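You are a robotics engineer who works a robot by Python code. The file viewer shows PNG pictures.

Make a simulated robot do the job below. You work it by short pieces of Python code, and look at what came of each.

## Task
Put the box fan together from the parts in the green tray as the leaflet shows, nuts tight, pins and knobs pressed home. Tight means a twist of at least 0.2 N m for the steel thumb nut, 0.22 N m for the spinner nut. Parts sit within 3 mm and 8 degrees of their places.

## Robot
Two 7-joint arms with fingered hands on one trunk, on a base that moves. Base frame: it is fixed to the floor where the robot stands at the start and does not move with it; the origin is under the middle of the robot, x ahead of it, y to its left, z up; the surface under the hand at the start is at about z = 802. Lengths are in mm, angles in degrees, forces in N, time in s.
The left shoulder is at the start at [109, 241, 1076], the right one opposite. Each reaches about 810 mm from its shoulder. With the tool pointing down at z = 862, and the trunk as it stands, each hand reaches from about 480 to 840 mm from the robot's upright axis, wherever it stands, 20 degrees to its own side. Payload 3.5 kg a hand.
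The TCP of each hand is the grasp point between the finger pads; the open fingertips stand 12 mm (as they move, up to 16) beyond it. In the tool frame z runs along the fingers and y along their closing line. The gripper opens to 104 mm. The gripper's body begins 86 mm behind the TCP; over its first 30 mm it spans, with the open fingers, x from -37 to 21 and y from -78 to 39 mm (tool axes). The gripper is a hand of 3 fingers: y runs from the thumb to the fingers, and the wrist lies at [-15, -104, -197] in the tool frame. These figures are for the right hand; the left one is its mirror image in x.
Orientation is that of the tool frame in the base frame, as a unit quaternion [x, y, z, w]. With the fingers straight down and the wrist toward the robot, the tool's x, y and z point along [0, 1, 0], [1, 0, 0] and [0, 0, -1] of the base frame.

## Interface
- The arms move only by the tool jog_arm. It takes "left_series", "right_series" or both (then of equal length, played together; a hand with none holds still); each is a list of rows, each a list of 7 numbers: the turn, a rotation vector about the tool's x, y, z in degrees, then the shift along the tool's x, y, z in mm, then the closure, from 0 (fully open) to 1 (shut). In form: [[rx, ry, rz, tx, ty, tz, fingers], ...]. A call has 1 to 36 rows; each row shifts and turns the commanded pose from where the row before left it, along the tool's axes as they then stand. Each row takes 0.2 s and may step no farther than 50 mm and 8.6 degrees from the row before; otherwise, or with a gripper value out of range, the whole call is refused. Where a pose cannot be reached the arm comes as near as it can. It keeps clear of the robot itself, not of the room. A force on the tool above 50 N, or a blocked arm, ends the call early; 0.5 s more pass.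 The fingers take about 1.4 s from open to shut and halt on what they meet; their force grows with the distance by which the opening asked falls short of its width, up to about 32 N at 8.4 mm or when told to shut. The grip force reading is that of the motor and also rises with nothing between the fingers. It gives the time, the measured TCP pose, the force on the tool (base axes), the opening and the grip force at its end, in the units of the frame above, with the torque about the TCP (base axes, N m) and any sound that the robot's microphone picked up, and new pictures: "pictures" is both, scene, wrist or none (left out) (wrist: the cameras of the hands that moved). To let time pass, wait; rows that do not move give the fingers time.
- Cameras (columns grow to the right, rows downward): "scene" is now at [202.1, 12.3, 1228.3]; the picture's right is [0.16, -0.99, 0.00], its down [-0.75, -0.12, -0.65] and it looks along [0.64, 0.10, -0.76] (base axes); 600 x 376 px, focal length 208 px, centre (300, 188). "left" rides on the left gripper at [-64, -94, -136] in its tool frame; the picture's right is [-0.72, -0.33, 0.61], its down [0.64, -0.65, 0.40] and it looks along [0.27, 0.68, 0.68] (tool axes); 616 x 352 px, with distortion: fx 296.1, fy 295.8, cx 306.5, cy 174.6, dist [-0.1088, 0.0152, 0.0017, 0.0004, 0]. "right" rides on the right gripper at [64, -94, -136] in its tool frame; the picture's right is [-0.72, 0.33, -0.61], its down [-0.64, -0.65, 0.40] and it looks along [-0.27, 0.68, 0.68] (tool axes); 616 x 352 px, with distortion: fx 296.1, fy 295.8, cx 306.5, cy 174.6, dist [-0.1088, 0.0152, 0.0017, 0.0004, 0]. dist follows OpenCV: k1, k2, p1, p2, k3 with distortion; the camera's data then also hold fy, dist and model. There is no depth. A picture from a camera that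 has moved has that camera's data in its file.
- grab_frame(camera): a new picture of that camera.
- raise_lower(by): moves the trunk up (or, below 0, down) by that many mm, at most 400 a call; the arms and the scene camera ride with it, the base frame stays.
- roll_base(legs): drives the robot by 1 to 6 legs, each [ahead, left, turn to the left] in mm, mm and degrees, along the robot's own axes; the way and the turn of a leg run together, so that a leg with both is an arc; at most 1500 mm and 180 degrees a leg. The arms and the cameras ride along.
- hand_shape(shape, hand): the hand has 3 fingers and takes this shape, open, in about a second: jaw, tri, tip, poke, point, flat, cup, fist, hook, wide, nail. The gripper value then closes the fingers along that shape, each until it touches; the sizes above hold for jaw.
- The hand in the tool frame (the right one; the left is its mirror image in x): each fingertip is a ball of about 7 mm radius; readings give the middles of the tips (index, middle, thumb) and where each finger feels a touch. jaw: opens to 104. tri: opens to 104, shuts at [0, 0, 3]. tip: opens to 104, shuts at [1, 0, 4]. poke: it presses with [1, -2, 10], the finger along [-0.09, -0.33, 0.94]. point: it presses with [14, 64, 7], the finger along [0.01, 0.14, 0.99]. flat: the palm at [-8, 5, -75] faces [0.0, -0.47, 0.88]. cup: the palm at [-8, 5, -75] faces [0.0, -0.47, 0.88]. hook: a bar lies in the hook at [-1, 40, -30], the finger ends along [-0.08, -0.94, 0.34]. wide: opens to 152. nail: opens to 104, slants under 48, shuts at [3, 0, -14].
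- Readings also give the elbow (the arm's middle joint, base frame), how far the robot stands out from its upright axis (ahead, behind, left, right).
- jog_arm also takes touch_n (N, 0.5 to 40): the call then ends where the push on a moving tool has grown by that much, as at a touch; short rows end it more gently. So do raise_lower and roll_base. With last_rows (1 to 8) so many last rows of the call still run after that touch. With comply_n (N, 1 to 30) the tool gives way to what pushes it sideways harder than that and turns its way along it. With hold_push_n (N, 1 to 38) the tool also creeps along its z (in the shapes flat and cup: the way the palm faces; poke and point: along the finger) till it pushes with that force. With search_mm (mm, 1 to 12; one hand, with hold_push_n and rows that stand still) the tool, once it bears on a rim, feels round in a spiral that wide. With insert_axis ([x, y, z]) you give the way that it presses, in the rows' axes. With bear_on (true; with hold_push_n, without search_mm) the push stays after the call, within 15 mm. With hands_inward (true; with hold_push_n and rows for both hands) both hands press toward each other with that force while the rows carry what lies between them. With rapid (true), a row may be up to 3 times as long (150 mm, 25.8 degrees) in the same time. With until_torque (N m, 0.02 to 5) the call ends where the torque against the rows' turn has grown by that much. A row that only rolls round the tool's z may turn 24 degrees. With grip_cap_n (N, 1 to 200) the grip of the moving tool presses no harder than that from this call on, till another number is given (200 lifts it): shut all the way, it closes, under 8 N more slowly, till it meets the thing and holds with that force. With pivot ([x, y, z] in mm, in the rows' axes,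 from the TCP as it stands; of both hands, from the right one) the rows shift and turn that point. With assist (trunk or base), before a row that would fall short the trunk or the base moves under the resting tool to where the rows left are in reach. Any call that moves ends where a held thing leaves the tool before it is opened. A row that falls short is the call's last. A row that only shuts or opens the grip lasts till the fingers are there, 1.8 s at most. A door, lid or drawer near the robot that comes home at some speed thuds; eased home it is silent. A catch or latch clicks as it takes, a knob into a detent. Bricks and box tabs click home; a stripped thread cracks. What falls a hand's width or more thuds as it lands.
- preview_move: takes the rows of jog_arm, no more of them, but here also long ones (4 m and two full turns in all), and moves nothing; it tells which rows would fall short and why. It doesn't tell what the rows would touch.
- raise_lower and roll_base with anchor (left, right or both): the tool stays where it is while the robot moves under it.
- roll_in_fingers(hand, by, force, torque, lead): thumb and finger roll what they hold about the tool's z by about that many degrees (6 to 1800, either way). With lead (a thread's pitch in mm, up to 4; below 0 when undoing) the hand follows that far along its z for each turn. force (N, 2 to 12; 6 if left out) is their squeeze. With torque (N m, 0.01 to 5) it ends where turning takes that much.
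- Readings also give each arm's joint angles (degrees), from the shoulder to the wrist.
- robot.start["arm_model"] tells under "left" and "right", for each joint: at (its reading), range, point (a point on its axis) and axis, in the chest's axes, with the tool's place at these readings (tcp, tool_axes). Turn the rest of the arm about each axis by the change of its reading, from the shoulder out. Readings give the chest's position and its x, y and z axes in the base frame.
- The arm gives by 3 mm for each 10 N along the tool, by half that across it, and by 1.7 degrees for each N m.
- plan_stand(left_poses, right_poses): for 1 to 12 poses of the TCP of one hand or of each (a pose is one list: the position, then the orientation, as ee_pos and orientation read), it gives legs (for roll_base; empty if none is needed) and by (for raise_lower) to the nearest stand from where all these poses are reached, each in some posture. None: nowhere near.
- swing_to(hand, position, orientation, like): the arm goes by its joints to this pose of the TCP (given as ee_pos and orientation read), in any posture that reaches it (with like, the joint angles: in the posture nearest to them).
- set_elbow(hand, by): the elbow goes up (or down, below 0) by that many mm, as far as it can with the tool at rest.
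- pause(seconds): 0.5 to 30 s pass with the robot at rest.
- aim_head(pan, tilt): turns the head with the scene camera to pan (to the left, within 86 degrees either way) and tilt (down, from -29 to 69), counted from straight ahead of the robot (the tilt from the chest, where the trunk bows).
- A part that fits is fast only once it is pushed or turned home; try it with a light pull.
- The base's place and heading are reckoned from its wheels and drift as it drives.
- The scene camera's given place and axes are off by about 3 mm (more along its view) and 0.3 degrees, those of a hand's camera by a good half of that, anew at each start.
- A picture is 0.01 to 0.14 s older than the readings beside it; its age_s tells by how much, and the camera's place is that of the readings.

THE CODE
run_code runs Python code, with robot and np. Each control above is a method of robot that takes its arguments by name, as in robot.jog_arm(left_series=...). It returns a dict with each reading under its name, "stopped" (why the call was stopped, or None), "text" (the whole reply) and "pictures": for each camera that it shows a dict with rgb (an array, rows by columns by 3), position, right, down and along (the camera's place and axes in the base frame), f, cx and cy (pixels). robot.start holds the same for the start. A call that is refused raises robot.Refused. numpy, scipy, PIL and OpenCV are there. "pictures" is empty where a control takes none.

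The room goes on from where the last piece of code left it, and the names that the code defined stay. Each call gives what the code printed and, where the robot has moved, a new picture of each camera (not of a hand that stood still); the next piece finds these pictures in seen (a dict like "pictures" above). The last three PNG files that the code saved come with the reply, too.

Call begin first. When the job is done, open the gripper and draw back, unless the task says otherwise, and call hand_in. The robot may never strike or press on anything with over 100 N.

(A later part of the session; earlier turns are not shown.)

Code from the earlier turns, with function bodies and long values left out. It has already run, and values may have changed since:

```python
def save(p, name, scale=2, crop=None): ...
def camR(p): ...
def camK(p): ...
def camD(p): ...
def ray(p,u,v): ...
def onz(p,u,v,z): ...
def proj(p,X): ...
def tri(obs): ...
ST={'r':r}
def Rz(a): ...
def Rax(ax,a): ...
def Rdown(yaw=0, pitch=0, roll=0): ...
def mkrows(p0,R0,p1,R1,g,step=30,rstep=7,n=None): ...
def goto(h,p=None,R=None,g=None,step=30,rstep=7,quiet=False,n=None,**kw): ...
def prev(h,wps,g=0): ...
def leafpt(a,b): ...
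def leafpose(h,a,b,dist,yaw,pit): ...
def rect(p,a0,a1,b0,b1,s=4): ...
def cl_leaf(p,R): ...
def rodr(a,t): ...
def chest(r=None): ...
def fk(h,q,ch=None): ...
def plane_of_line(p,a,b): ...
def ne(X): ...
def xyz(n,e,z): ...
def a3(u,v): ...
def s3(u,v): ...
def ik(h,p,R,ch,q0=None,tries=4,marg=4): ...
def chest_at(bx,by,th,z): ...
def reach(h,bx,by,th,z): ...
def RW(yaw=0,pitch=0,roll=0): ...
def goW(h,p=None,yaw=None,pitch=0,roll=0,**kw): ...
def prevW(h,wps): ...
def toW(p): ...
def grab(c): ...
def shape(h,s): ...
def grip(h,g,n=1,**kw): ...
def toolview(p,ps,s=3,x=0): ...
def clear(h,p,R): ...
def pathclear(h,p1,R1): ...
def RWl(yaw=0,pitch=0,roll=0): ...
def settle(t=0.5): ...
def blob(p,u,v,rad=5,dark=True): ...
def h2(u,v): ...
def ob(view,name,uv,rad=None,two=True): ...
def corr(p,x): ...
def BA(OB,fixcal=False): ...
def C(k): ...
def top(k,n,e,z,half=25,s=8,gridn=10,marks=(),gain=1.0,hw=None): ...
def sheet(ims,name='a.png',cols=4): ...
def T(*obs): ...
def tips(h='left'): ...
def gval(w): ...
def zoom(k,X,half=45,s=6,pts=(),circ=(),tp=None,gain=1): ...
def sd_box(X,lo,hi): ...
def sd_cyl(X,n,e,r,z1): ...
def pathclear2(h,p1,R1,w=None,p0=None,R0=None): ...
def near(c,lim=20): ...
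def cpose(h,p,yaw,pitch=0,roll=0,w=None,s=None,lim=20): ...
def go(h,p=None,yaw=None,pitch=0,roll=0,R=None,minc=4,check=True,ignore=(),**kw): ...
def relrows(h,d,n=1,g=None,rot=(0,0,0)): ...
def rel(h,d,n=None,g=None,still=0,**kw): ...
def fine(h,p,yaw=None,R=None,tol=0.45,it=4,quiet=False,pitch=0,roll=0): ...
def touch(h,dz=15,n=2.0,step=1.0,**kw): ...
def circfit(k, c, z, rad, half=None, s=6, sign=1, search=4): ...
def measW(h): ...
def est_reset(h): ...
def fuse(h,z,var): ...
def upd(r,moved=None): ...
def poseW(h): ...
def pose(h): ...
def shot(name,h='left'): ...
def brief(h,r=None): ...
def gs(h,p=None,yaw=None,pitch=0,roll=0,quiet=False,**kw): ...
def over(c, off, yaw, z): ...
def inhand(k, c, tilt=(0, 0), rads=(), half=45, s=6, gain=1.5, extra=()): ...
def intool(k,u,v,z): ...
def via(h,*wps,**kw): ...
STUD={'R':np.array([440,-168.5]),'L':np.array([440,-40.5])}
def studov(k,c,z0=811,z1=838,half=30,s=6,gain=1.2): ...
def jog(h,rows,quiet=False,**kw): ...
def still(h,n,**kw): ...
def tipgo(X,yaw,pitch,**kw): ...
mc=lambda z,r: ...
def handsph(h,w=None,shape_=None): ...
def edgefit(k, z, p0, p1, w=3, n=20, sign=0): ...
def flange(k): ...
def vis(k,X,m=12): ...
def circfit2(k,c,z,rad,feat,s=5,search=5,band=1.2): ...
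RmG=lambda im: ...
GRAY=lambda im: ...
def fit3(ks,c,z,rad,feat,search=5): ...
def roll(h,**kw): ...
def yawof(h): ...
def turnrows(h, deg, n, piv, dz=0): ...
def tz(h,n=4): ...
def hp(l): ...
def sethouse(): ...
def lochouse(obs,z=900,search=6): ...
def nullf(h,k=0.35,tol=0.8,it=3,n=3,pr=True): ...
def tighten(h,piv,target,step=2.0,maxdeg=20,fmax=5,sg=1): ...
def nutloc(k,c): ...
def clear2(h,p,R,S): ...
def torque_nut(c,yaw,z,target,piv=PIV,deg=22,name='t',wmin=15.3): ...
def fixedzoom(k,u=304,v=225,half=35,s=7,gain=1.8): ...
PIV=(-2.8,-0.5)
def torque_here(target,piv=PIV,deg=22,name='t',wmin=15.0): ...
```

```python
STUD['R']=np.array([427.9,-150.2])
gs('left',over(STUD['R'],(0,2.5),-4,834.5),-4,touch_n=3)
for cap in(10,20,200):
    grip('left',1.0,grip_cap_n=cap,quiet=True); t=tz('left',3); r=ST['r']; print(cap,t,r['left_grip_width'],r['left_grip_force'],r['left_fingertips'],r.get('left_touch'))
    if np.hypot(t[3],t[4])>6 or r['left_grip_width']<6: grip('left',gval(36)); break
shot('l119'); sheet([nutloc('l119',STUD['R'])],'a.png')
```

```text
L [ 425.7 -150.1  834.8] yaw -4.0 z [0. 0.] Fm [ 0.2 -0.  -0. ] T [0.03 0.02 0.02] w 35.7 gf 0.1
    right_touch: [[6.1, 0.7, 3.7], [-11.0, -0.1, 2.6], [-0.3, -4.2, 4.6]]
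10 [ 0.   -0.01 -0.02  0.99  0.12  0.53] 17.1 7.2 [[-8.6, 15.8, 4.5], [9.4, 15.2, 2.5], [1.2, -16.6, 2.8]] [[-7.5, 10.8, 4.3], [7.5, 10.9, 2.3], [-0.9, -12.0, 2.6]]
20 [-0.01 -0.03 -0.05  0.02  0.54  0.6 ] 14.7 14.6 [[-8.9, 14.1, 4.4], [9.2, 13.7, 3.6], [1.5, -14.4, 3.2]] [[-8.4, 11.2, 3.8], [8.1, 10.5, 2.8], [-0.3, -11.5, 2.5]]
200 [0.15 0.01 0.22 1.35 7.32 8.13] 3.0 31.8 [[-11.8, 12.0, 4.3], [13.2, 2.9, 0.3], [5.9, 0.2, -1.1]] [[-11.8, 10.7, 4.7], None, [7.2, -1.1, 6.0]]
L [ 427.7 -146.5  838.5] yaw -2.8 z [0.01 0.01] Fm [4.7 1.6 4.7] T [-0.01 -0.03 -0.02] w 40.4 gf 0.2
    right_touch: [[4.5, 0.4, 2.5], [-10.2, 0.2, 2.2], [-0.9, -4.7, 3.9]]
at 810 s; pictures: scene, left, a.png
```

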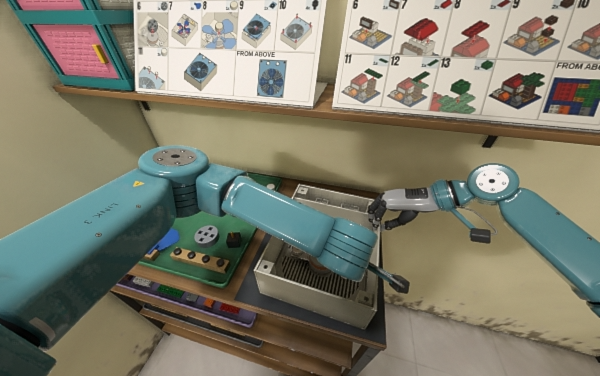

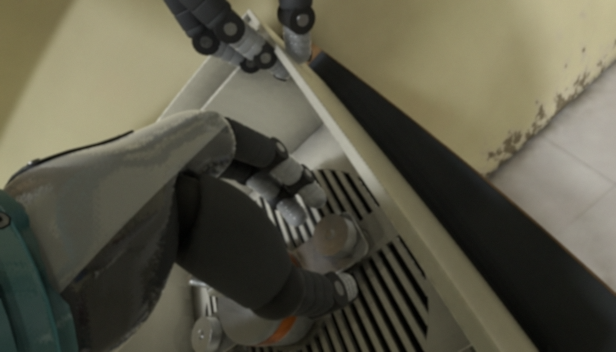

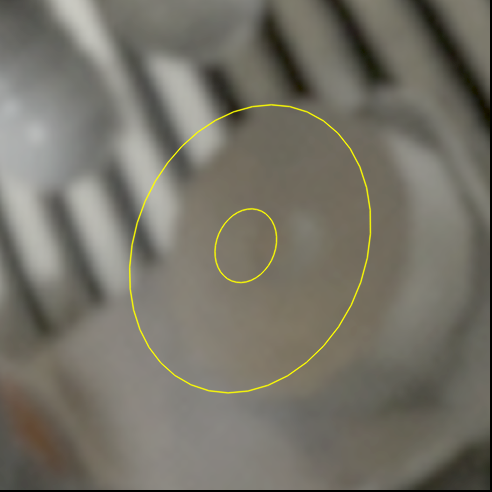

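```python
settle(); brief('left'); rel('left',[0,0,12],n=2,still=3); shot('l120')
sheet([nutloc('l120',STUD['R'])],'a.png')
```

```text
L [ 427.5 -146.6  838.3] yaw -2.8 z [0.01 0.01] Fm [0.5 0.  0.2] T [-0.02 -0.02  0.01] w 37.6 gf 0.2
    right_touch: [[4.9, 0.0, 2.9], [-10.1, 0.1, 2.0], [-0.3, -4.8, 3.9]]
L [ 426.4 -150.4  846.8] yaw -3.9 z [-0.  0.] Fm [ 0. -0.  0.] T [ 0.01 -0.04  0.01] w 37.9 gf 0.1
    right_touch: [[4.8, 0.1, 3.3], [-9.7, -0.1, 2.3], [-0.1, -5.2, 3.4]]
at 811 s; pictures: scene, left, a.png
```

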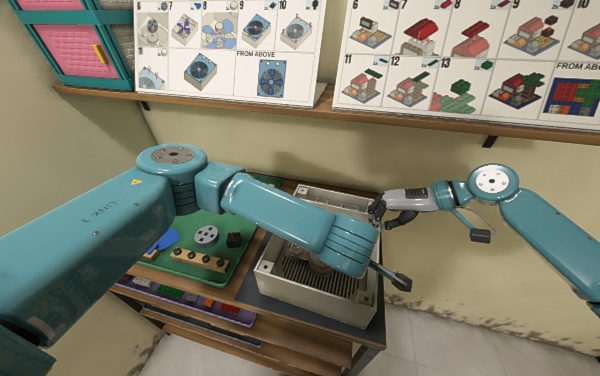

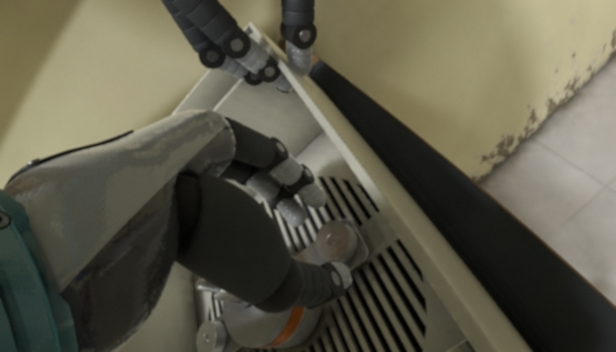

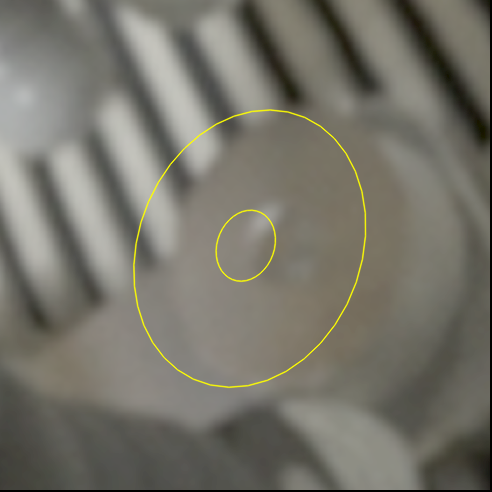

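```python
STUD['R']=np.array([424.9,-152.4]); TP=(0,2.0)
gs('left',over(STUD['R'],TP,2,846),2,quiet=True)
gs('left',over(STUD['R'],TP,2,833.8),2,touch_n=4); shot('l121')
def tri_turn(cap,target,steps=8,step=4,piv=TP,wmin=11,sg=1):
    grip('left',1.0,grip_cap_n=cap,quiet=True); t=tz('left',2); r=ST['r']; print('closed',t,r['left_grip_width'],r['left_grip_force'],r['left_fingertips'])
    best=0
    for i in range(steps):
        if np.hypot(t[3],t[4])>6 or r['left_grip_width']<wmin or sg*t[2]>=target: break
        jog('left',turnrows('left',sg*step,1,piv),quiet=True); t=tz('left',3); r=ST['r']; best=max(best,sg*t[2]); print(round(yawof('left'),1),t,r['left_grip_width'],r['left_grip_force'],r['left_fingertips'][2])
    return best
b=tri_turn(20,0.26); grip('left',gval(36),quiet=True); rel('left',[0,0,10],n=2,still=3); shot('l122')
sheet([nutloc(k,STUD['R']) for k in('l121','l122')],'a.png')
```

```text
L [ 423.  -152.6  833.8] yaw 1.8 z [-0.  0.] Fm [ 0.1 -0.1  0.1] T [-0.03  0.01 -0.01] w 37.9 gf 0.0
    right_touch: [[3.7, -0.3, 2.9], [-10.3, 0.0, 2.1], [-0.4, -5.4, 3.5]]
closed [ 0.03 -0.16  0.21  4.64 -1.27  5.95] 0.1 20.3 [[-11.6, 11.8, 6.2], [4.1, 16.4, 7.5], [-1.7, -18.9, 6.4]]
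L [ 423.4 -154.2  844. ] yaw 2.2 z [ 0. -0.] Fm [0.  0.2 0. ] T [-0.01 -0.   -0.01] w 36.0 gf 0.1
    right_touch: [[5.7, 0.3, 3.5], [-10.0, -0.9, 2.9], [1.2, -4.2, 4.5]]
at 820 s; pictures: scene, left, a.png
```

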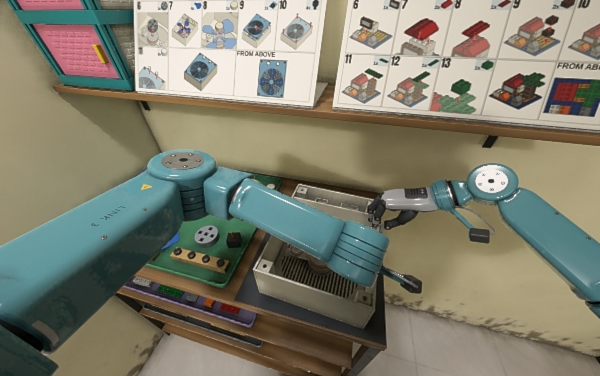

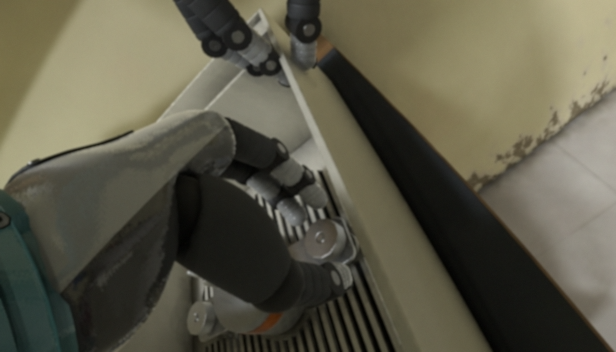

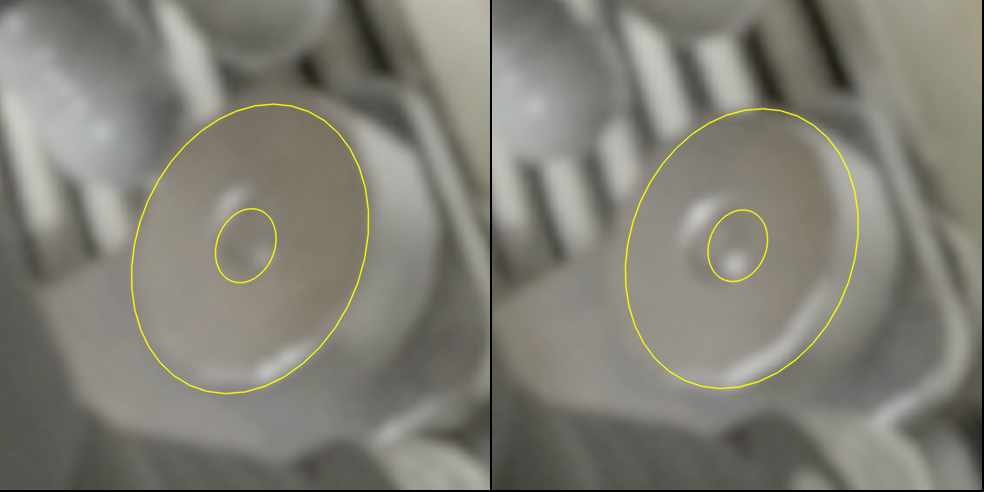

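```python
STUD['R']=np.array([425.0,-151.6])
gs('left',over(STUD['R'],TP,0,834.5),0,touch_n=4); shot('l123')
def stage(caps,wmin=11):
    for cap in caps:
        grip('left',1.0,grip_cap_n=cap,quiet=True); t=tz('left',2); r=ST['r']; print(cap,t,r['left_grip_width'],r['left_grip_force'],r['left_fingertips'])
        if np.hypot(t[3],t[4])>5 or r['left_grip_width']<wmin: return False
    return True
def turn_to(target,steps=8,step=4,piv=TP,wmin=11,sg=1):
    best=0
    for i in range(steps):
        jog('left',turnrows('left',sg*step,1,piv),quiet=True); still('left',1,quiet=True); t=tz('left',3); r=ST['r']; best=max(best,sg*t[2]); print(round(yawof('left'),1),t,r['left_grip_width'],r['left_grip_force'],r['left_fingertips'][2])
        if np.hypot(t[3],t[4])>6 or r['left_grip_width']<wmin or sg*t[2]>=target: break
    return best
if stage((7,13,20)): b=turn_to(0.26,steps=7)
grip('left',gval(36),quiet=True); rel('left',[0,0,10],n=2,still=3); shot('l124')
sheet([nutloc(k,STUD['R']) for k in('l123','l124')],'a.png')
```

```text
L [ 423.2 -151.8  835.1] yaw -0.1 z [ 0. -0.] Fm [ 0.3 -0.2 -0.4] T [ 0.05 -0.03  0.  ] w 36.0 gf 0.0
    right_touch: [[6.1, 0.0, 3.4], [-9.7, -0.3, 3.7], [0.9, -4.2, 3.9]]
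7 [ 0.01 -0.03 -0.02  3.14 -0.69  2.  ] 15.9 7.6 [[-8.7, 16.1, 4.5], [9.0, 16.8, 5.3], [-1.4, -14.4, 2.5]]
13 [-0.   -0.02  0.01  3.23 -0.32  0.7 ] 16.8 12.7 [[-8.3, 15.5, 4.1], [8.5, 16.9, 4.1], [-1.4, -14.4, 2.5]]
20 [-0.01 -0.05 -0.03  1.68 -1.77  0.25] 16.9 19.7 [[-8.6, 16.2, 2.8], [9.6, 17.8, 4.1], [-1.1, -14.0, 2.3]]
-3.9 [-0.   -0.04  0.08  1.27 -1.73  0.03] 15.9 20.6 [-1.8, -15.0, 2.8]
-7.6 [-0.01 -0.01  0.17  0.29 -1.24  0.13] 15.4 20.5 [-1.8, -15.0, 2.8]
-11.7 [-0.02 -0.03  0.18  0.96 -3.46 -0.33] 15.8 20.1 [-1.2, -15.5, 3.5]
-15.8 [-0.01 -0.01 -0.    2.53  3.29  0.33] 16.0 20.4 [3.6, -15.0, 2.2]
-19.9 [ 0.02  0.   -0.05  3.16  5.13  0.67] 15.3 19.4 [0.1, -15.2, 2.8]
L [ 422.5 -152.1  845.1] yaw -20.2 z [0. 0.] Fm [-0.   0.1  0.3] T [-0.04  0.01  0.01] w 35.4 gf 0.1
    right_touch: [[6.0, 0.5, 2.6], [-11.3, -0.9, 3.1], [-0.1, -4.6, 3.8]]
at 840 s; pictures: scene, left, a.png
```

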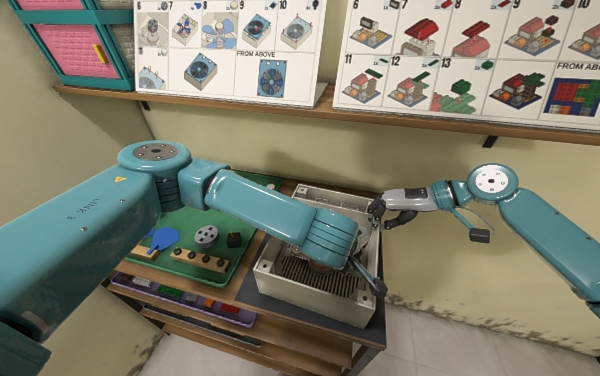

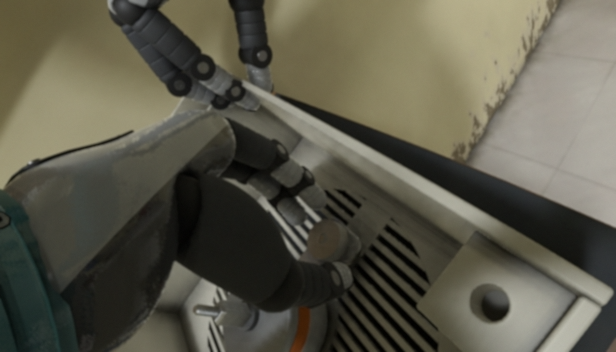

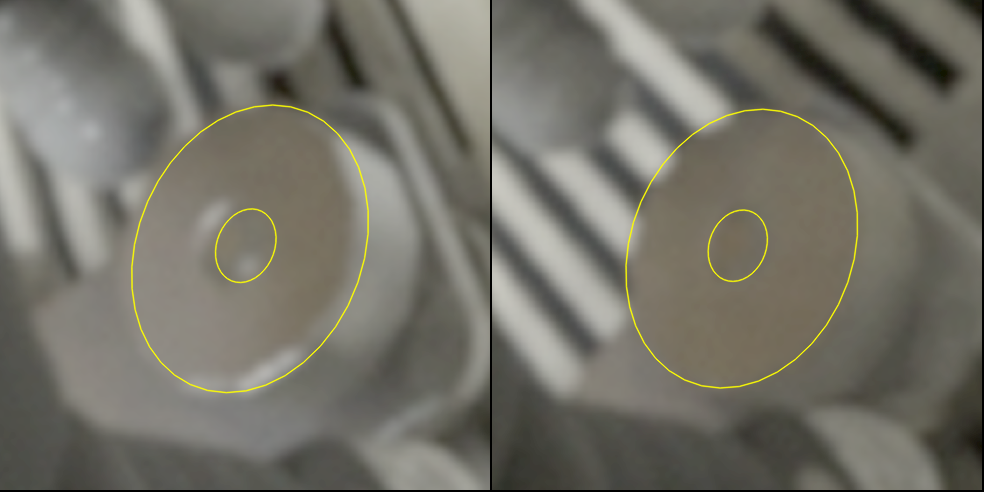

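```python
rel('left',[0,0,22],n=3,quiet=True); shape('left','nail'); grip('left',0.66,quiet=True)
STUD['R']=np.array([425.0,-151.8])
gs('left',over(STUD['R'],PIV,-14,840),-14,quiet=True)
gs('left',over(STUD['R'],PIV,-14,816.2),-14,touch_n=3); shot('l125')
sheet([fixedzoom(k) for k in('l125','l104')],'a.png',3)
```

```text
L [ 426.4 -149.   816.8] yaw -14.0 z [-0.  0.] Fm [0.3 0.1 0.3] T [0.01 0.01 0.03] w 35.6 gf 0.0
    right_touch: [[5.3, 0.1, 3.1], [-10.8, 0.6, 2.7], [-1.2, -3.8, 4.5]]
at 847 s; pictures: scene, left, a.png
```

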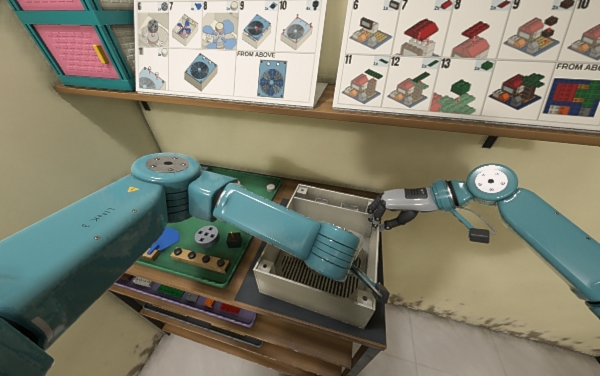

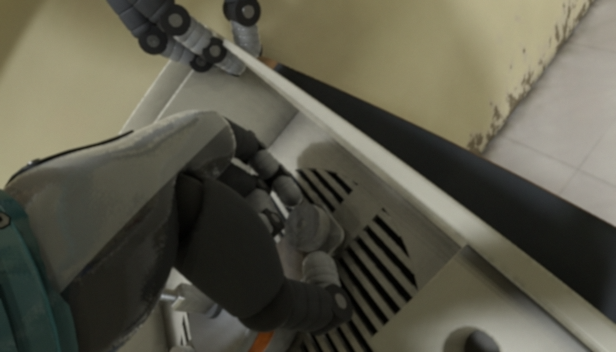

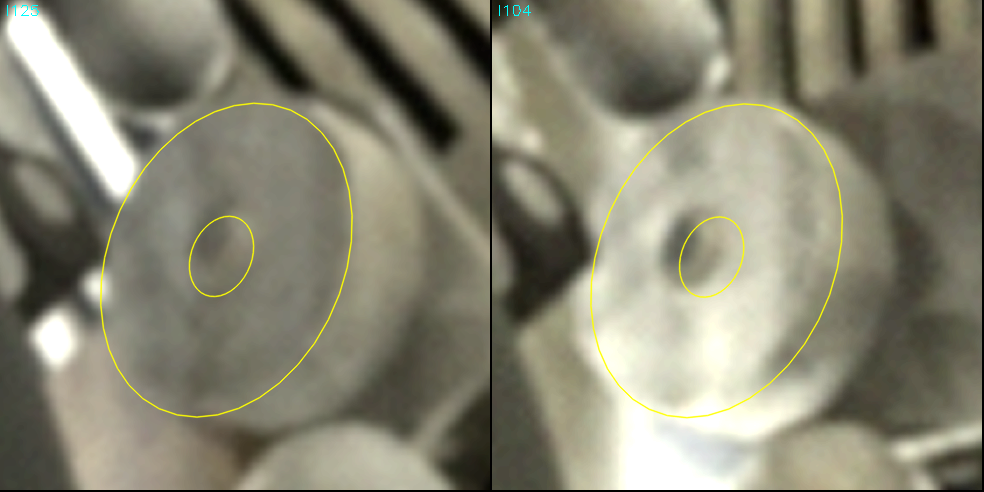

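```python
rel('left',[0,-0.3,-0.5],still=1,quiet=True)
def stage(caps,wmin=11,fmax=4):
    for cap in caps:
        grip('left',1.0,grip_cap_n=cap,quiet=True); t=tz('left',2); r=ST['r']; f=poseW('left')[1].T@t[3:]; print(cap,t[:3],'Ftool',f,r['left_grip_width'],r['left_grip_force'],r['left_fingertips'][0],r['left_fingertips'][2])
        if abs(f[0])>fmax or r['left_grip_width']<wmin: return None
    return t
t=stage((7,16,200))
if t is not None:
    r=jog('left',turnrows('left',16,8,PIV),until_torque=float(np.clip(0.27-t[2],0.08,0.4)),touch_n=5,quiet=True); print(r['stopped'],yawof('left'),r['left_wrist_torque']); t=tz('left',4); print('turned',t,ST['r']['left_grip_width'],ST['r']['left_fingertips'])
grip('left',gval(34),quiet=True); rel('left',[0,0,2],still=3); shot('l126')
sheet([fixedzoom(k) for k in('l125','l126')],'a.png',3)
```

```text
7 [-0.04 -0.04  0.04] Ftool [ 0.72  3.83 -2.28] 17.6 0.0 [-2.9, 18.5, -11.0] [-1.0, -21.4, -14.2]
16 [-0.03 -0.09 -0.01] Ftool [ 0.6   3.01 -1.98] 16.3 0.1 [-1.3, 18.6, -9.5] [-0.8, -21.0, -14.1]
200 [-0.14 -0.27 -0.03] Ftool [ 2.94  3.61 -1.12] 17.2 32.1 [-2.0, 16.3, -11.6] [0.8, -19.8, -15.2]
stopped in row 4 (left hand): the force on the tool changed by as much as was asked; the commanded pose now lies on the row's line, as far along as the tool got -17.33581875141245 [-0.14, -0.23, 0.04]
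turned [-0.13 -0.27  0.06 -0.42  3.43  0.4 ] 16.6 [[-2.0, 16.3, -11.6], [9.4, -2.6, -60.1], [-1.5, -18.7, -15.2]]
L [ 428.5 -148.3  818.8] yaw -17.3 z [ 0.01 -0.01] Fm [-0.2  0.1  0.2] T [-0.02  0.03  0.  ] w 34.3 gf 0.0
    right_touch: [[5.1, -0.1, 2.9], [-13.4, 0.2, 2.1], [-0.2, -4.9, 4.3]]
at 859 s; pictures: scene, left, a.png
```

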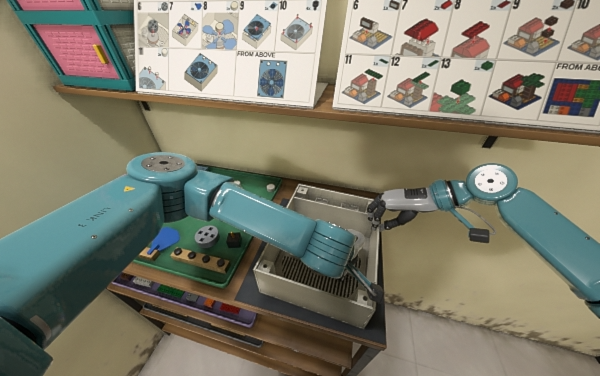

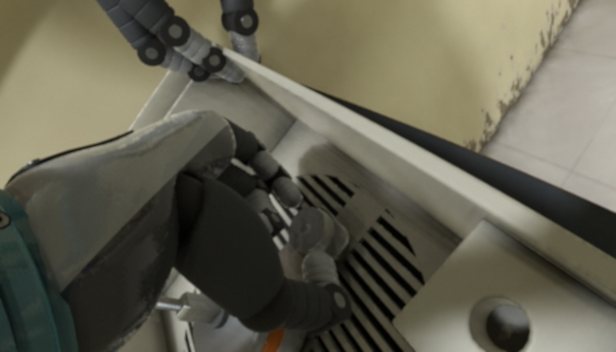

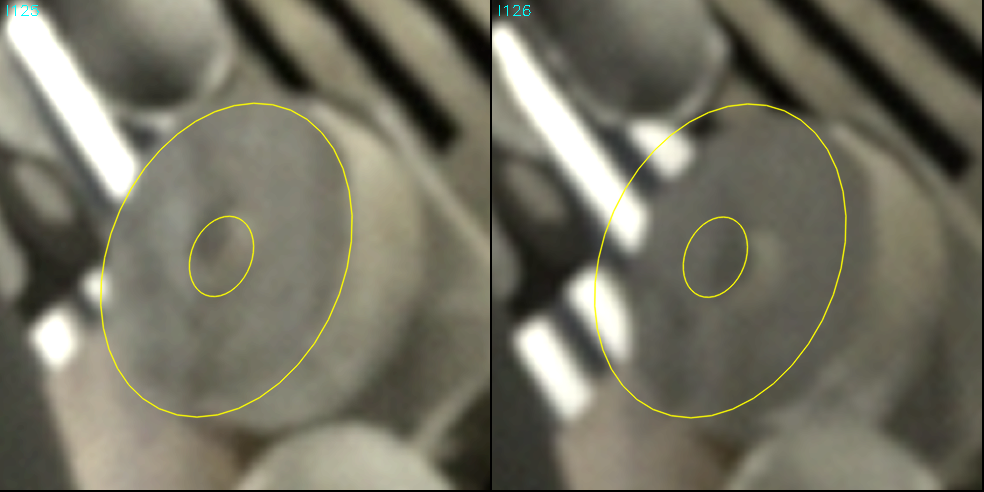

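```python
gs('left',over(STUD['R'],PIV,-12,817.6),-12,touch_n=3); shot('l127')
sheet([fixedzoom(k) for k in('l127','l104')],'a.png',3)
```

```text
L [ 426.6 -149.4  817.5] yaw -12.1 z [0. 0.] Fm [-0.1 -0.2  0.4] T [-0.02  0.02  0.03] w 34.3 gf 0.0
    right_touch: [[4.7, 0.1, 3.6], [-13.5, 0.0, 1.6], [-0.8, -5.5, 3.7]]
at 860 s; pictures: scene, left, a.png
```

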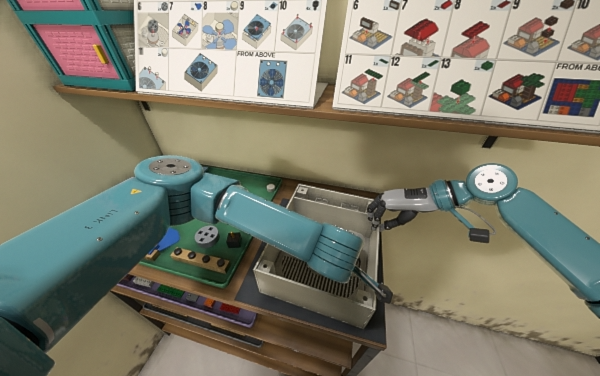

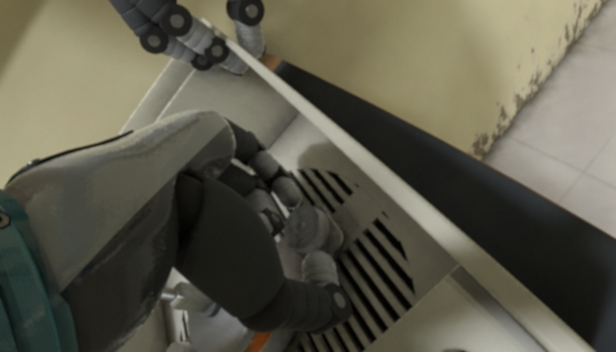

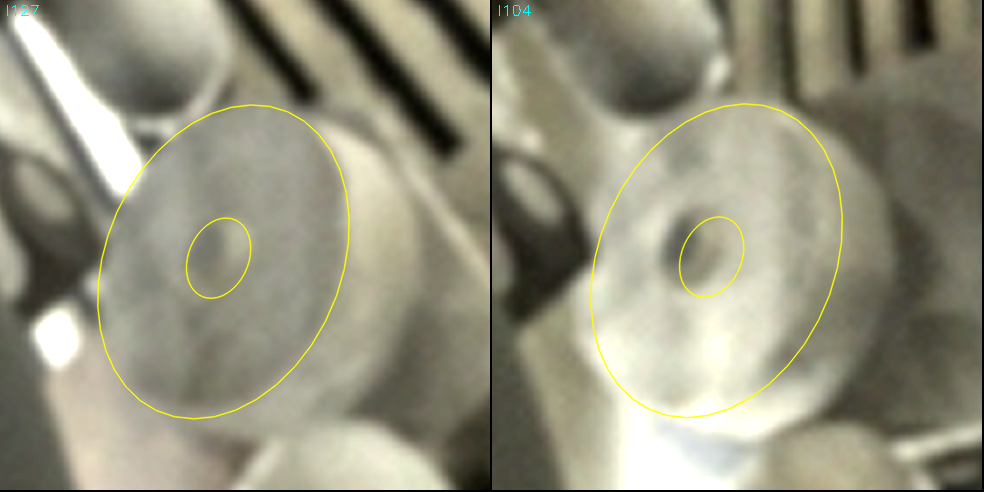

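```python
def attempt(target=0.27,caps=(7,200),deg=18,fmax=4):
    t=stage(caps,fmax=fmax)
    if t is not None:
        r=jog('left',turnrows('left',deg,8,PIV),until_torque=float(np.clip(target-t[2],0.08,0.4)),touch_n=7,quiet=True); print(r['stopped'],yawof('left'),r['left_wrist_torque']); t=tz('left',4); print('turned',t,ST['r']['left_grip_width'],ST['r']['left_fingertips'])
    grip('left',gval(34),quiet=True); rel('left',[0,0,2],still=3); return t
attempt(); shot('l128')
sheet([fixedzoom(k) for k in('l127','l128')],'a.png',3)
```

```text
7 [ 0.   -0.   -0.03] Ftool [ 0.88 -0.07 -0.35] 19.4 5.0 [-2.7, 17.8, -14.4] [-1.9, -18.6, -15.7]
200 [-0.   -0.03 -0.1 ] Ftool [-1.1  -0.22  0.75] 16.5 32.3 [-4.1, 14.6, -13.8] [-1.0, -16.9, -14.7]
None -29.55053421479936 [-0.03, -0.02, 0.1]
turned [-0.04  0.    0.13  0.02  2.35  0.07] 16.0 [[-2.9, 14.8, -13.3], [7.5, -1.7, -58.2], [-5.3, -16.8, -14.9]]
L [ 428.2 -149.5  819.1] yaw -29.9 z [-0. -0.] Fm [-0.   0.2 -0. ] T [-0.01 -0.01  0.02] w 35.7 gf 0.0
    right_touch: [[5.2, 0.2, 2.2], [-10.1, -0.7, 3.0], [-0.2, -4.0, 4.3]]
at 869 s; pictures: scene, left, a.png
```

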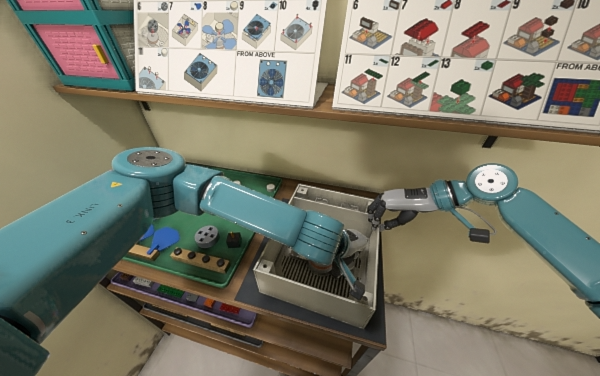

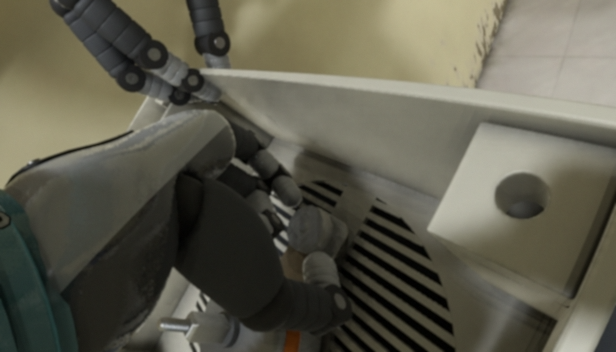

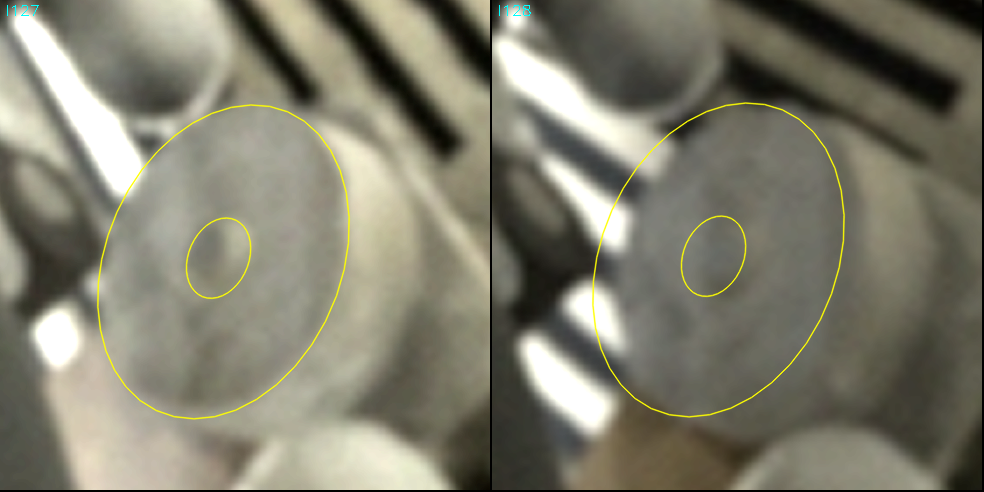

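```python
gs('left',over(STUD['R'],PIV,-10,818),-10,touch_n=3,quiet=True)
gs('left',over(STUD['R'],PIV,10,817.4),10,touch_n=3); shot('l129')
attempt(deg=34); shot('l130')
sheet([fixedzoom(k) for k in('l129','l130')],'a.png',3)
```

```text
L [ 424.6 -149.1  817.6] yaw 10.1 z [-0.  0.] Fm [-0.3  0.   0.2] T [ 0.01  0.01 -0.02] w 35.6 gf 0.0
    right_touch: [[4.9, -0.1, 3.0], [-9.8, -0.2, 2.4], [0.1, -3.6, 3.3]]
7 [-0.01  0.02  0.02] Ftool [0.22 1.26 0.5 ] 20.9 6.5 [-2.8, 18.2, -14.3] [-3.6, -16.9, -15.0]
200 [-0.02 -0.05  0.09] Ftool [ 3.   -0.12  0.05] 18.3 31.9 [-3.3, 16.2, -13.7] [-3.4, -15.2, -14.8]
stopped in row 5 (left hand): the torque grew by the amount asked; the commanded pose is now the measured one -5.156509707478784 [-0.03, -0.04, 0.17]
turned [-0.02 -0.03  0.21 -0.85  1.29 -0.35] 18.1 [[-1.7, 17.6, -14.1], [8.1, -2.6, -59.2], [-6.1, -14.8, -15.7]]
L [ 425.3 -148.   818.4] yaw -5.6 z [0. 0.] Fm [-0.  -0.2 -0.1] T [-0.04 -0.02 -0.01] w 35.6 gf 0.1
    right_touch: [[5.9, -0.1, 3.0], [-9.9, 0.5, 3.1], [-0.5, -3.3, 2.9]]
at 883 s; pictures: scene, left, a.png
```

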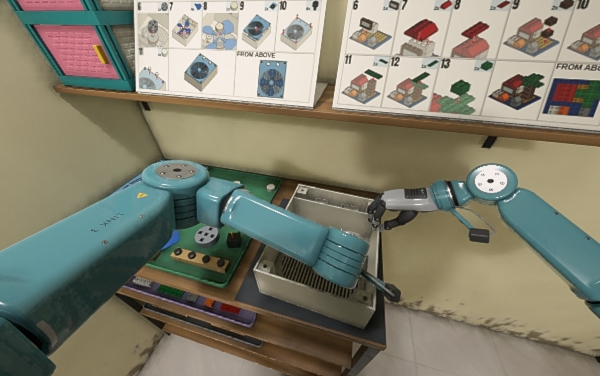

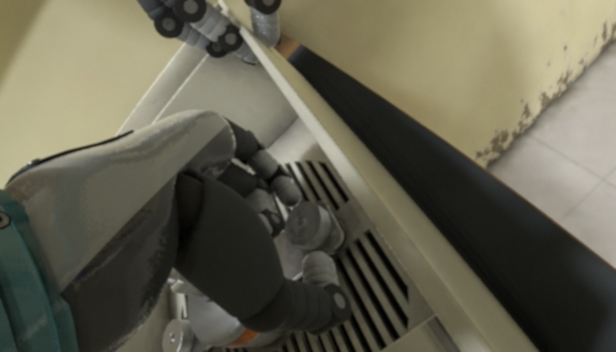

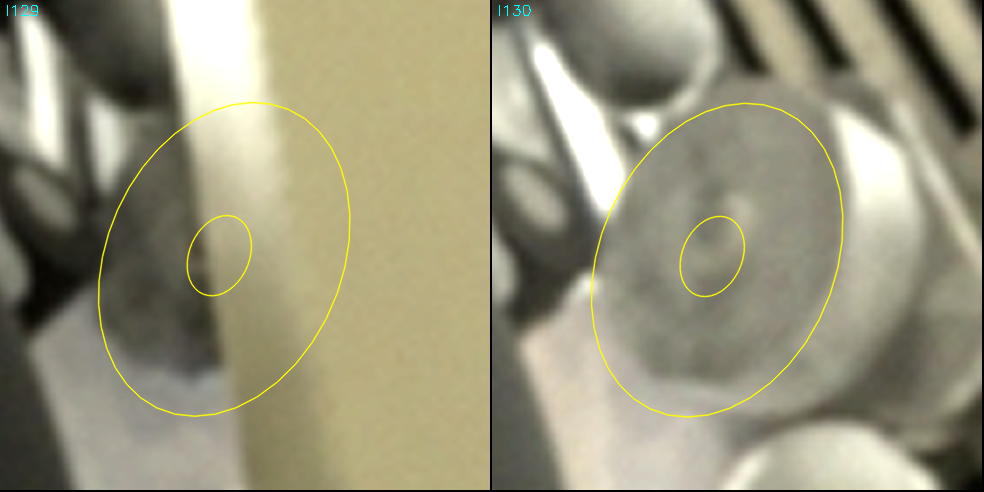

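```python
STUD['R']=np.array([425.9,-152.2])
gs('left',over(STUD['R'],PIV,5,817.3),5,touch_n=3); shot('l131')
def attempt2(target=0.26,caps=(7,200),first=8,steps=7,step=3,fmax=4.5):
    t=stage(caps,fmax=fmax); best=0
    if t is not None:
        w0=ST['r']['left_grip_width']
        for i in range(steps):
            a=first if i==0 else step
            jog('left',turnrows('left',a,2,PIV)+[[0,0,0,0,0,0,1.0]],quiet=True); t=tz('left',3); r=ST['r']; f=poseW('left')[1].T@t[3:]; best=max(best,t[2]); print(round(yawof('left'),1),t[:3],f,r['left_grip_width'],r['left_fingertips'][0],r['left_fingertips'][2])
            if abs(f[0])>5.5 or r['left_grip_width']<w0-2 or t[2]>=target or t[2]<best-0.07: break
    grip('left',gval(34),quiet=True); rel('left',[0,0,2],still=3); return best
attempt2(); shot('l132')
sheet([fixedzoom(k) for k in('l131','l132')],'a.png',3)
```

```text
L [ 426.  -149.7  817.6] yaw 4.9 z [ 0. -0.] Fm [-0.1 -0.1 -0.1] T [-0.02  0.01 -0.01] w 35.6 gf 0.0
    right_touch: [[5.7, -0.5, 3.2], [-10.1, 0.4, 3.3], [-0.7, -3.6, 3.4]]
7 [-0.04 -0.01  0.  ] Ftool [ 1.22  0.27 -0.65] 18.4 6.5 [-2.8, 15.8, -13.4] [-1.9, -18.1, -15.4]
200 [ 0.   -0.14 -0.1 ] Ftool [ 1.95  2.17 -0.44] 16.7 31.9 [-3.7, 15.3, -13.1] [-2.2, -17.5, -14.5]
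-2.6 [-0.03 -0.03  0.14] [ 3.14 -1.31 -0.94] 15.8 [-2.9, 15.6, -13.9] [-5.3, -17.2, -15.7]
-5.6 [-0.04 -0.03  0.26] [ 2.53 -0.06  0.36] 15.4 [-3.7, 15.4, -12.9] [-5.3, -17.2, -15.7]
L [ 426.8 -149.6  820.4] yaw -5.7 z [ 0. -0.] Fm [0.1 0.1 0.1] T [ 0.04 -0.    0.02] w 35.4 gf 0.1
    right_touch: [[6.0, 0.3, 3.1], [-10.2, 0.7, 3.0], [-0.3, -4.0, 3.7]]
at 894 s; pictures: scene, a.png
```

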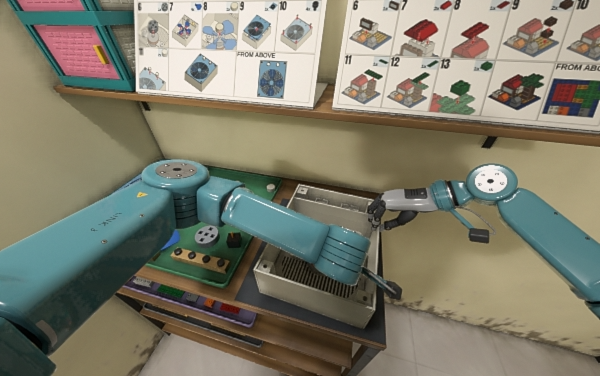

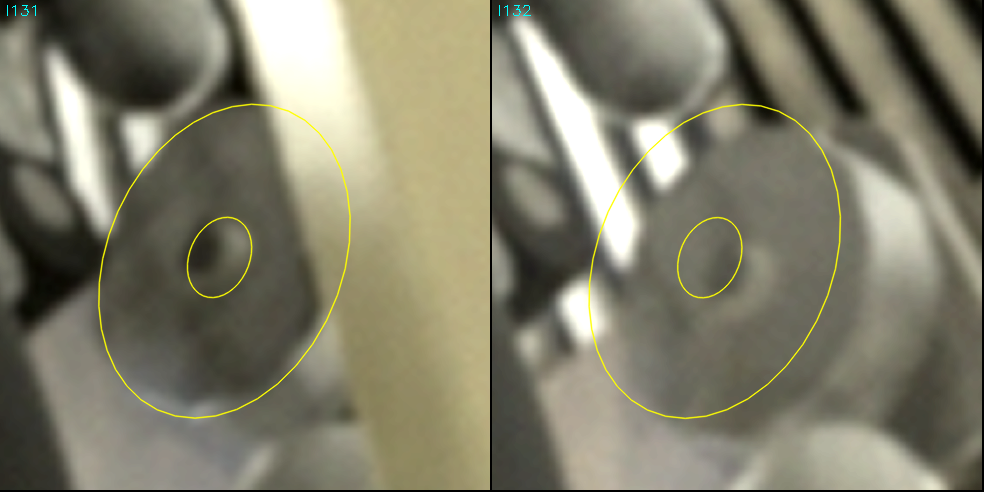

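```python
rel('left',[0,0,85],n=6,quiet=True)
via('left',([434,-25,905],10)); shot('l133')
STUD['L']=STUD['R']+128*np.array([np.sin(np.radians(3.6)),np.cos(np.radians(3.6))])
gs('left',over(STUD['L'],PIV,12,850),12); shot('l134')
gs('left',over(STUD['L'],PIV,12,832),12); shot('l135'); print(STUD)
sheet([nutloc(k,STUD['L']) for k in('l134','l135')]+[nutloc('l135',STUD['R'])],'a.png',3)
```

```text
L [433.2 -23.  905.1] yaw 9.5 z [-0.  0.] Fm [ 0.2 -0.2 -0.3] T [-0.01 -0.04  0.01] w 35.3 gf 0.0
    right_touch: [[6.0, -0.1, 3.7], [-9.9, 0.4, 3.0], [0.9, -3.6, 4.7]]
L [434.9 -21.9 849.7] yaw 12.5 z [-0.  0.] Fm [ 0.4 -0.3  0.1] T [0.01 0.03 0.02] w 35.3 gf 0.0
    right_touch: [[5.9, 0.1, 2.3], [-9.9, -0.2, 2.6], [1.3, -4.0, 3.8]]
L [433.8 -21.8 831.9] yaw 11.8 z [ 0.01 -0.  ] Fm [ 0.  -0.1 -0.4] T [-0.01 -0.   -0.01] w 35.3 gf 0.1
    right_touch: [[6.7, -0.2, 2.6], [-9.8, 0.2, 1.8], [0.8, -4.9, 3.7]]
{'R': array([ 425.9, -152.2]), 'L': array([433.94, -24.45])}
at 900 s; pictures: scene, left, a.png
```

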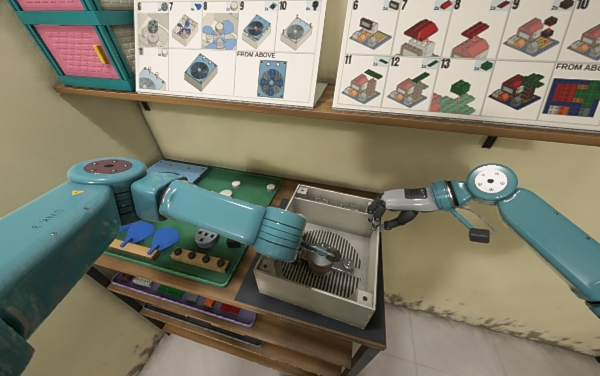

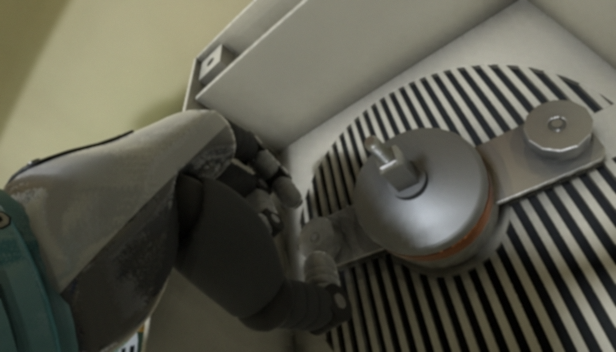

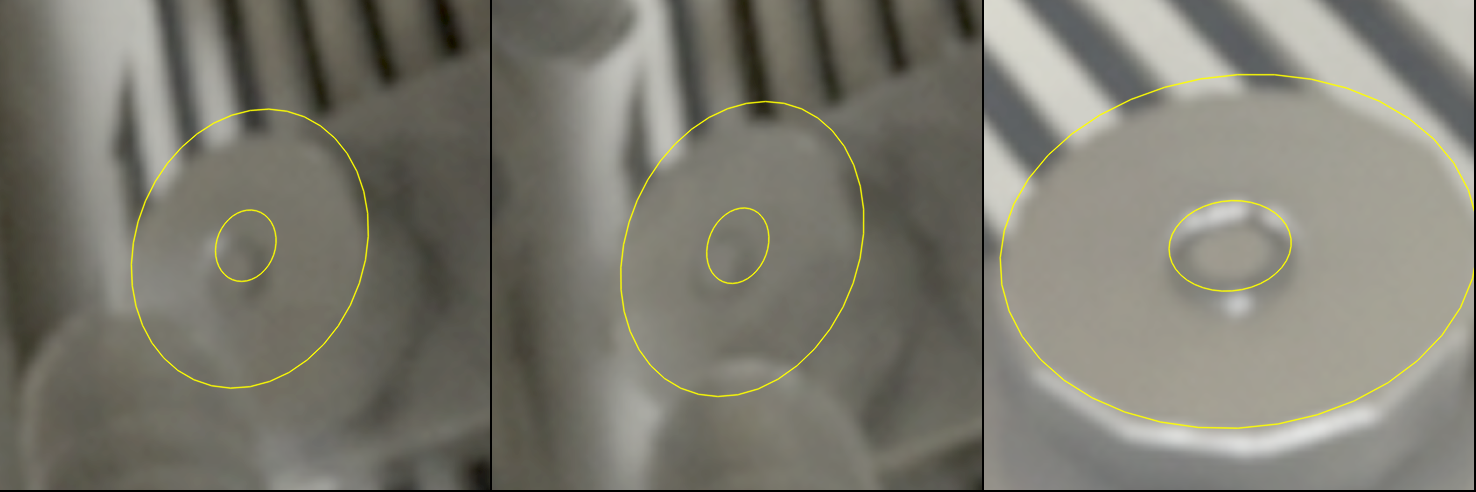

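```python
STUD['L']=np.array([432.7,-23.3])
gs('left',over(STUD['L'],PIV,12,817.3),12,touch_n=3); shot('l136')
attempt2(target=0.25); shot('l137')
sheet([fixedzoom(k) for k in('l136','l137')],'a.png',3)
```

```text
L [433.1 -20.8 817.7] yaw 11.9 z [-0.   -0.01] Fm [ 0.2 -0.1 -0.2] T [ 0.01  0.01 -0.02] w 35.3 gf 0.1
    right_touch: [[6.0, -0.8, 3.3], [-10.1, 0.0, 2.7], [0.8, -4.1, 3.7]]
7 [-0.01  0.01  0.02] Ftool [ 1.65 -2.61 -1.21] 19.1 7.2 [-2.7, 16.4, -13.2] [-3.4, -19.4, -15.4]
200 [ 0.05  0.27 -0.16] Ftool [-7.77 -3.85 -2.67] 15.5 32.2 [-3.0, 15.3, -13.0] [0.0, -18.2, -15.0]
L [433.3 -21.9 819.6] yaw 12.0 z [-0.  0.] Fm [ 0.1  0.  -0. ] T [ 0.01 -0.01  0.02] w 35.5 gf 0.0
    right_touch: [[6.5, 0.4, 3.3], [-10.4, -0.2, 2.9], [0.9, -3.7, 4.2]]
at 908 s; pictures: scene, left, a.png
```

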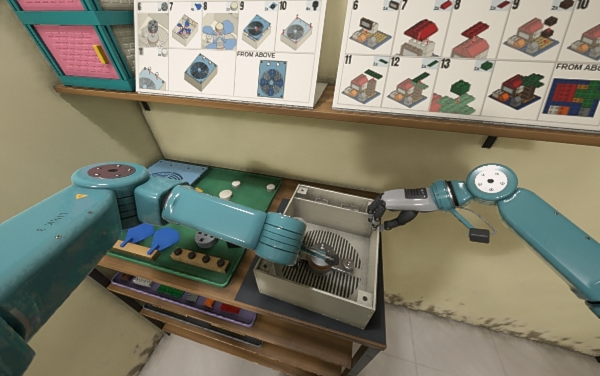

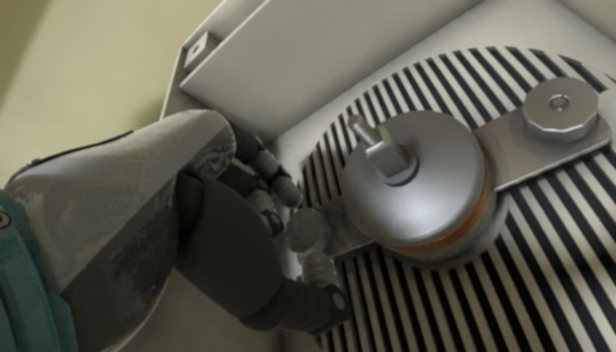

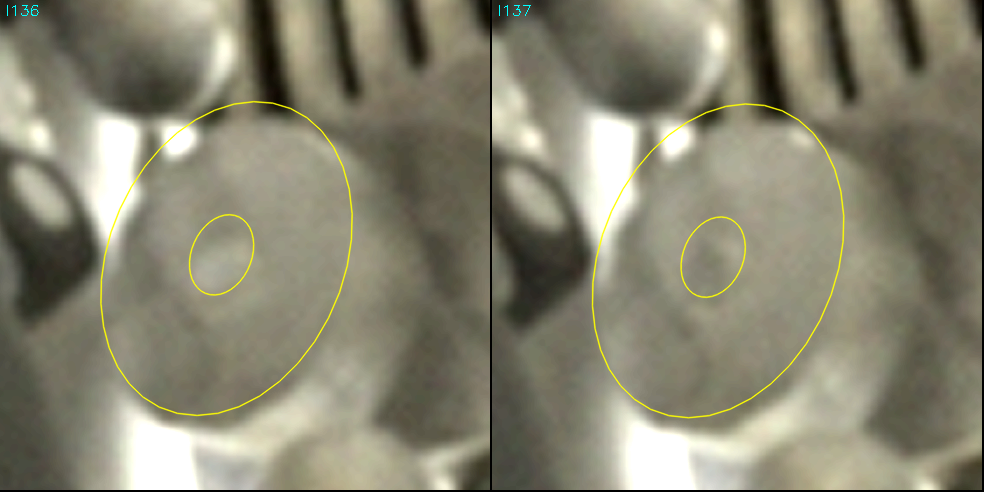

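```python
STUD['L']=np.array([431.7,-23.0])
gs('left',over(STUD['L'],PIV,28,817.3),28,touch_n=3); shot('l138')
attempt2(target=0.25); shot('l139')
sheet([fixedzoom(k) for k in('l138','l139')],'a.png',3)
```

```text
L [431.1 -20.7 817.3] yaw 27.9 z [-0.  0.] Fm [ 0.  -0.2  0.1] T [-0.04 -0.01 -0.01] w 35.5 gf 0.0
    right_touch: [[6.1, -0.6, 2.6], [-10.4, -0.1, 3.8], [0.7, -3.8, 4.5]]
7 [-0.03 -0.03  0.05] Ftool [ 0.63 -0.74 -0.5 ] 16.0 6.3 [-2.6, 15.1, -12.2] [-1.7, -17.5, -14.3]
200 [-0.03 -0.04 -0.01] Ftool [0.8  0.28 0.65] 14.5 32.5 [-3.1, 13.1, -13.6] [-2.6, -16.9, -15.1]
20.4 [-0.01 -0.02  0.1 ] [ 2.25 -0.52 -0.27] 14.0 [-3.1, 13.1, -13.6] [-5.5, -18.1, -14.5]
17.7 [-0.02 -0.    0.17] [ 3.47  0.28 -0.2 ] 14.0 [-3.1, 13.1, -13.6] [-5.5, -18.1, -14.5]
14.7 [-0.01 -0.01  0.28] [ 2.36 -0.09  0.16] 13.9 [-3.1, 13.1, -13.6] [-5.5, -18.1, -14.5]
L [432.1 -20.6 818.9] yaw 13.9 z [0. 0.] Fm [ 0.2 -0.1 -0. ] T [-0.    0.02  0.  ] w 34.4 gf 0.1
    right_touch: [[5.7, -0.1, 2.9], [-10.0, 0.1, 2.8], [0.3, -3.9, 3.5]]
at 921 s; pictures: scene, a.png
```

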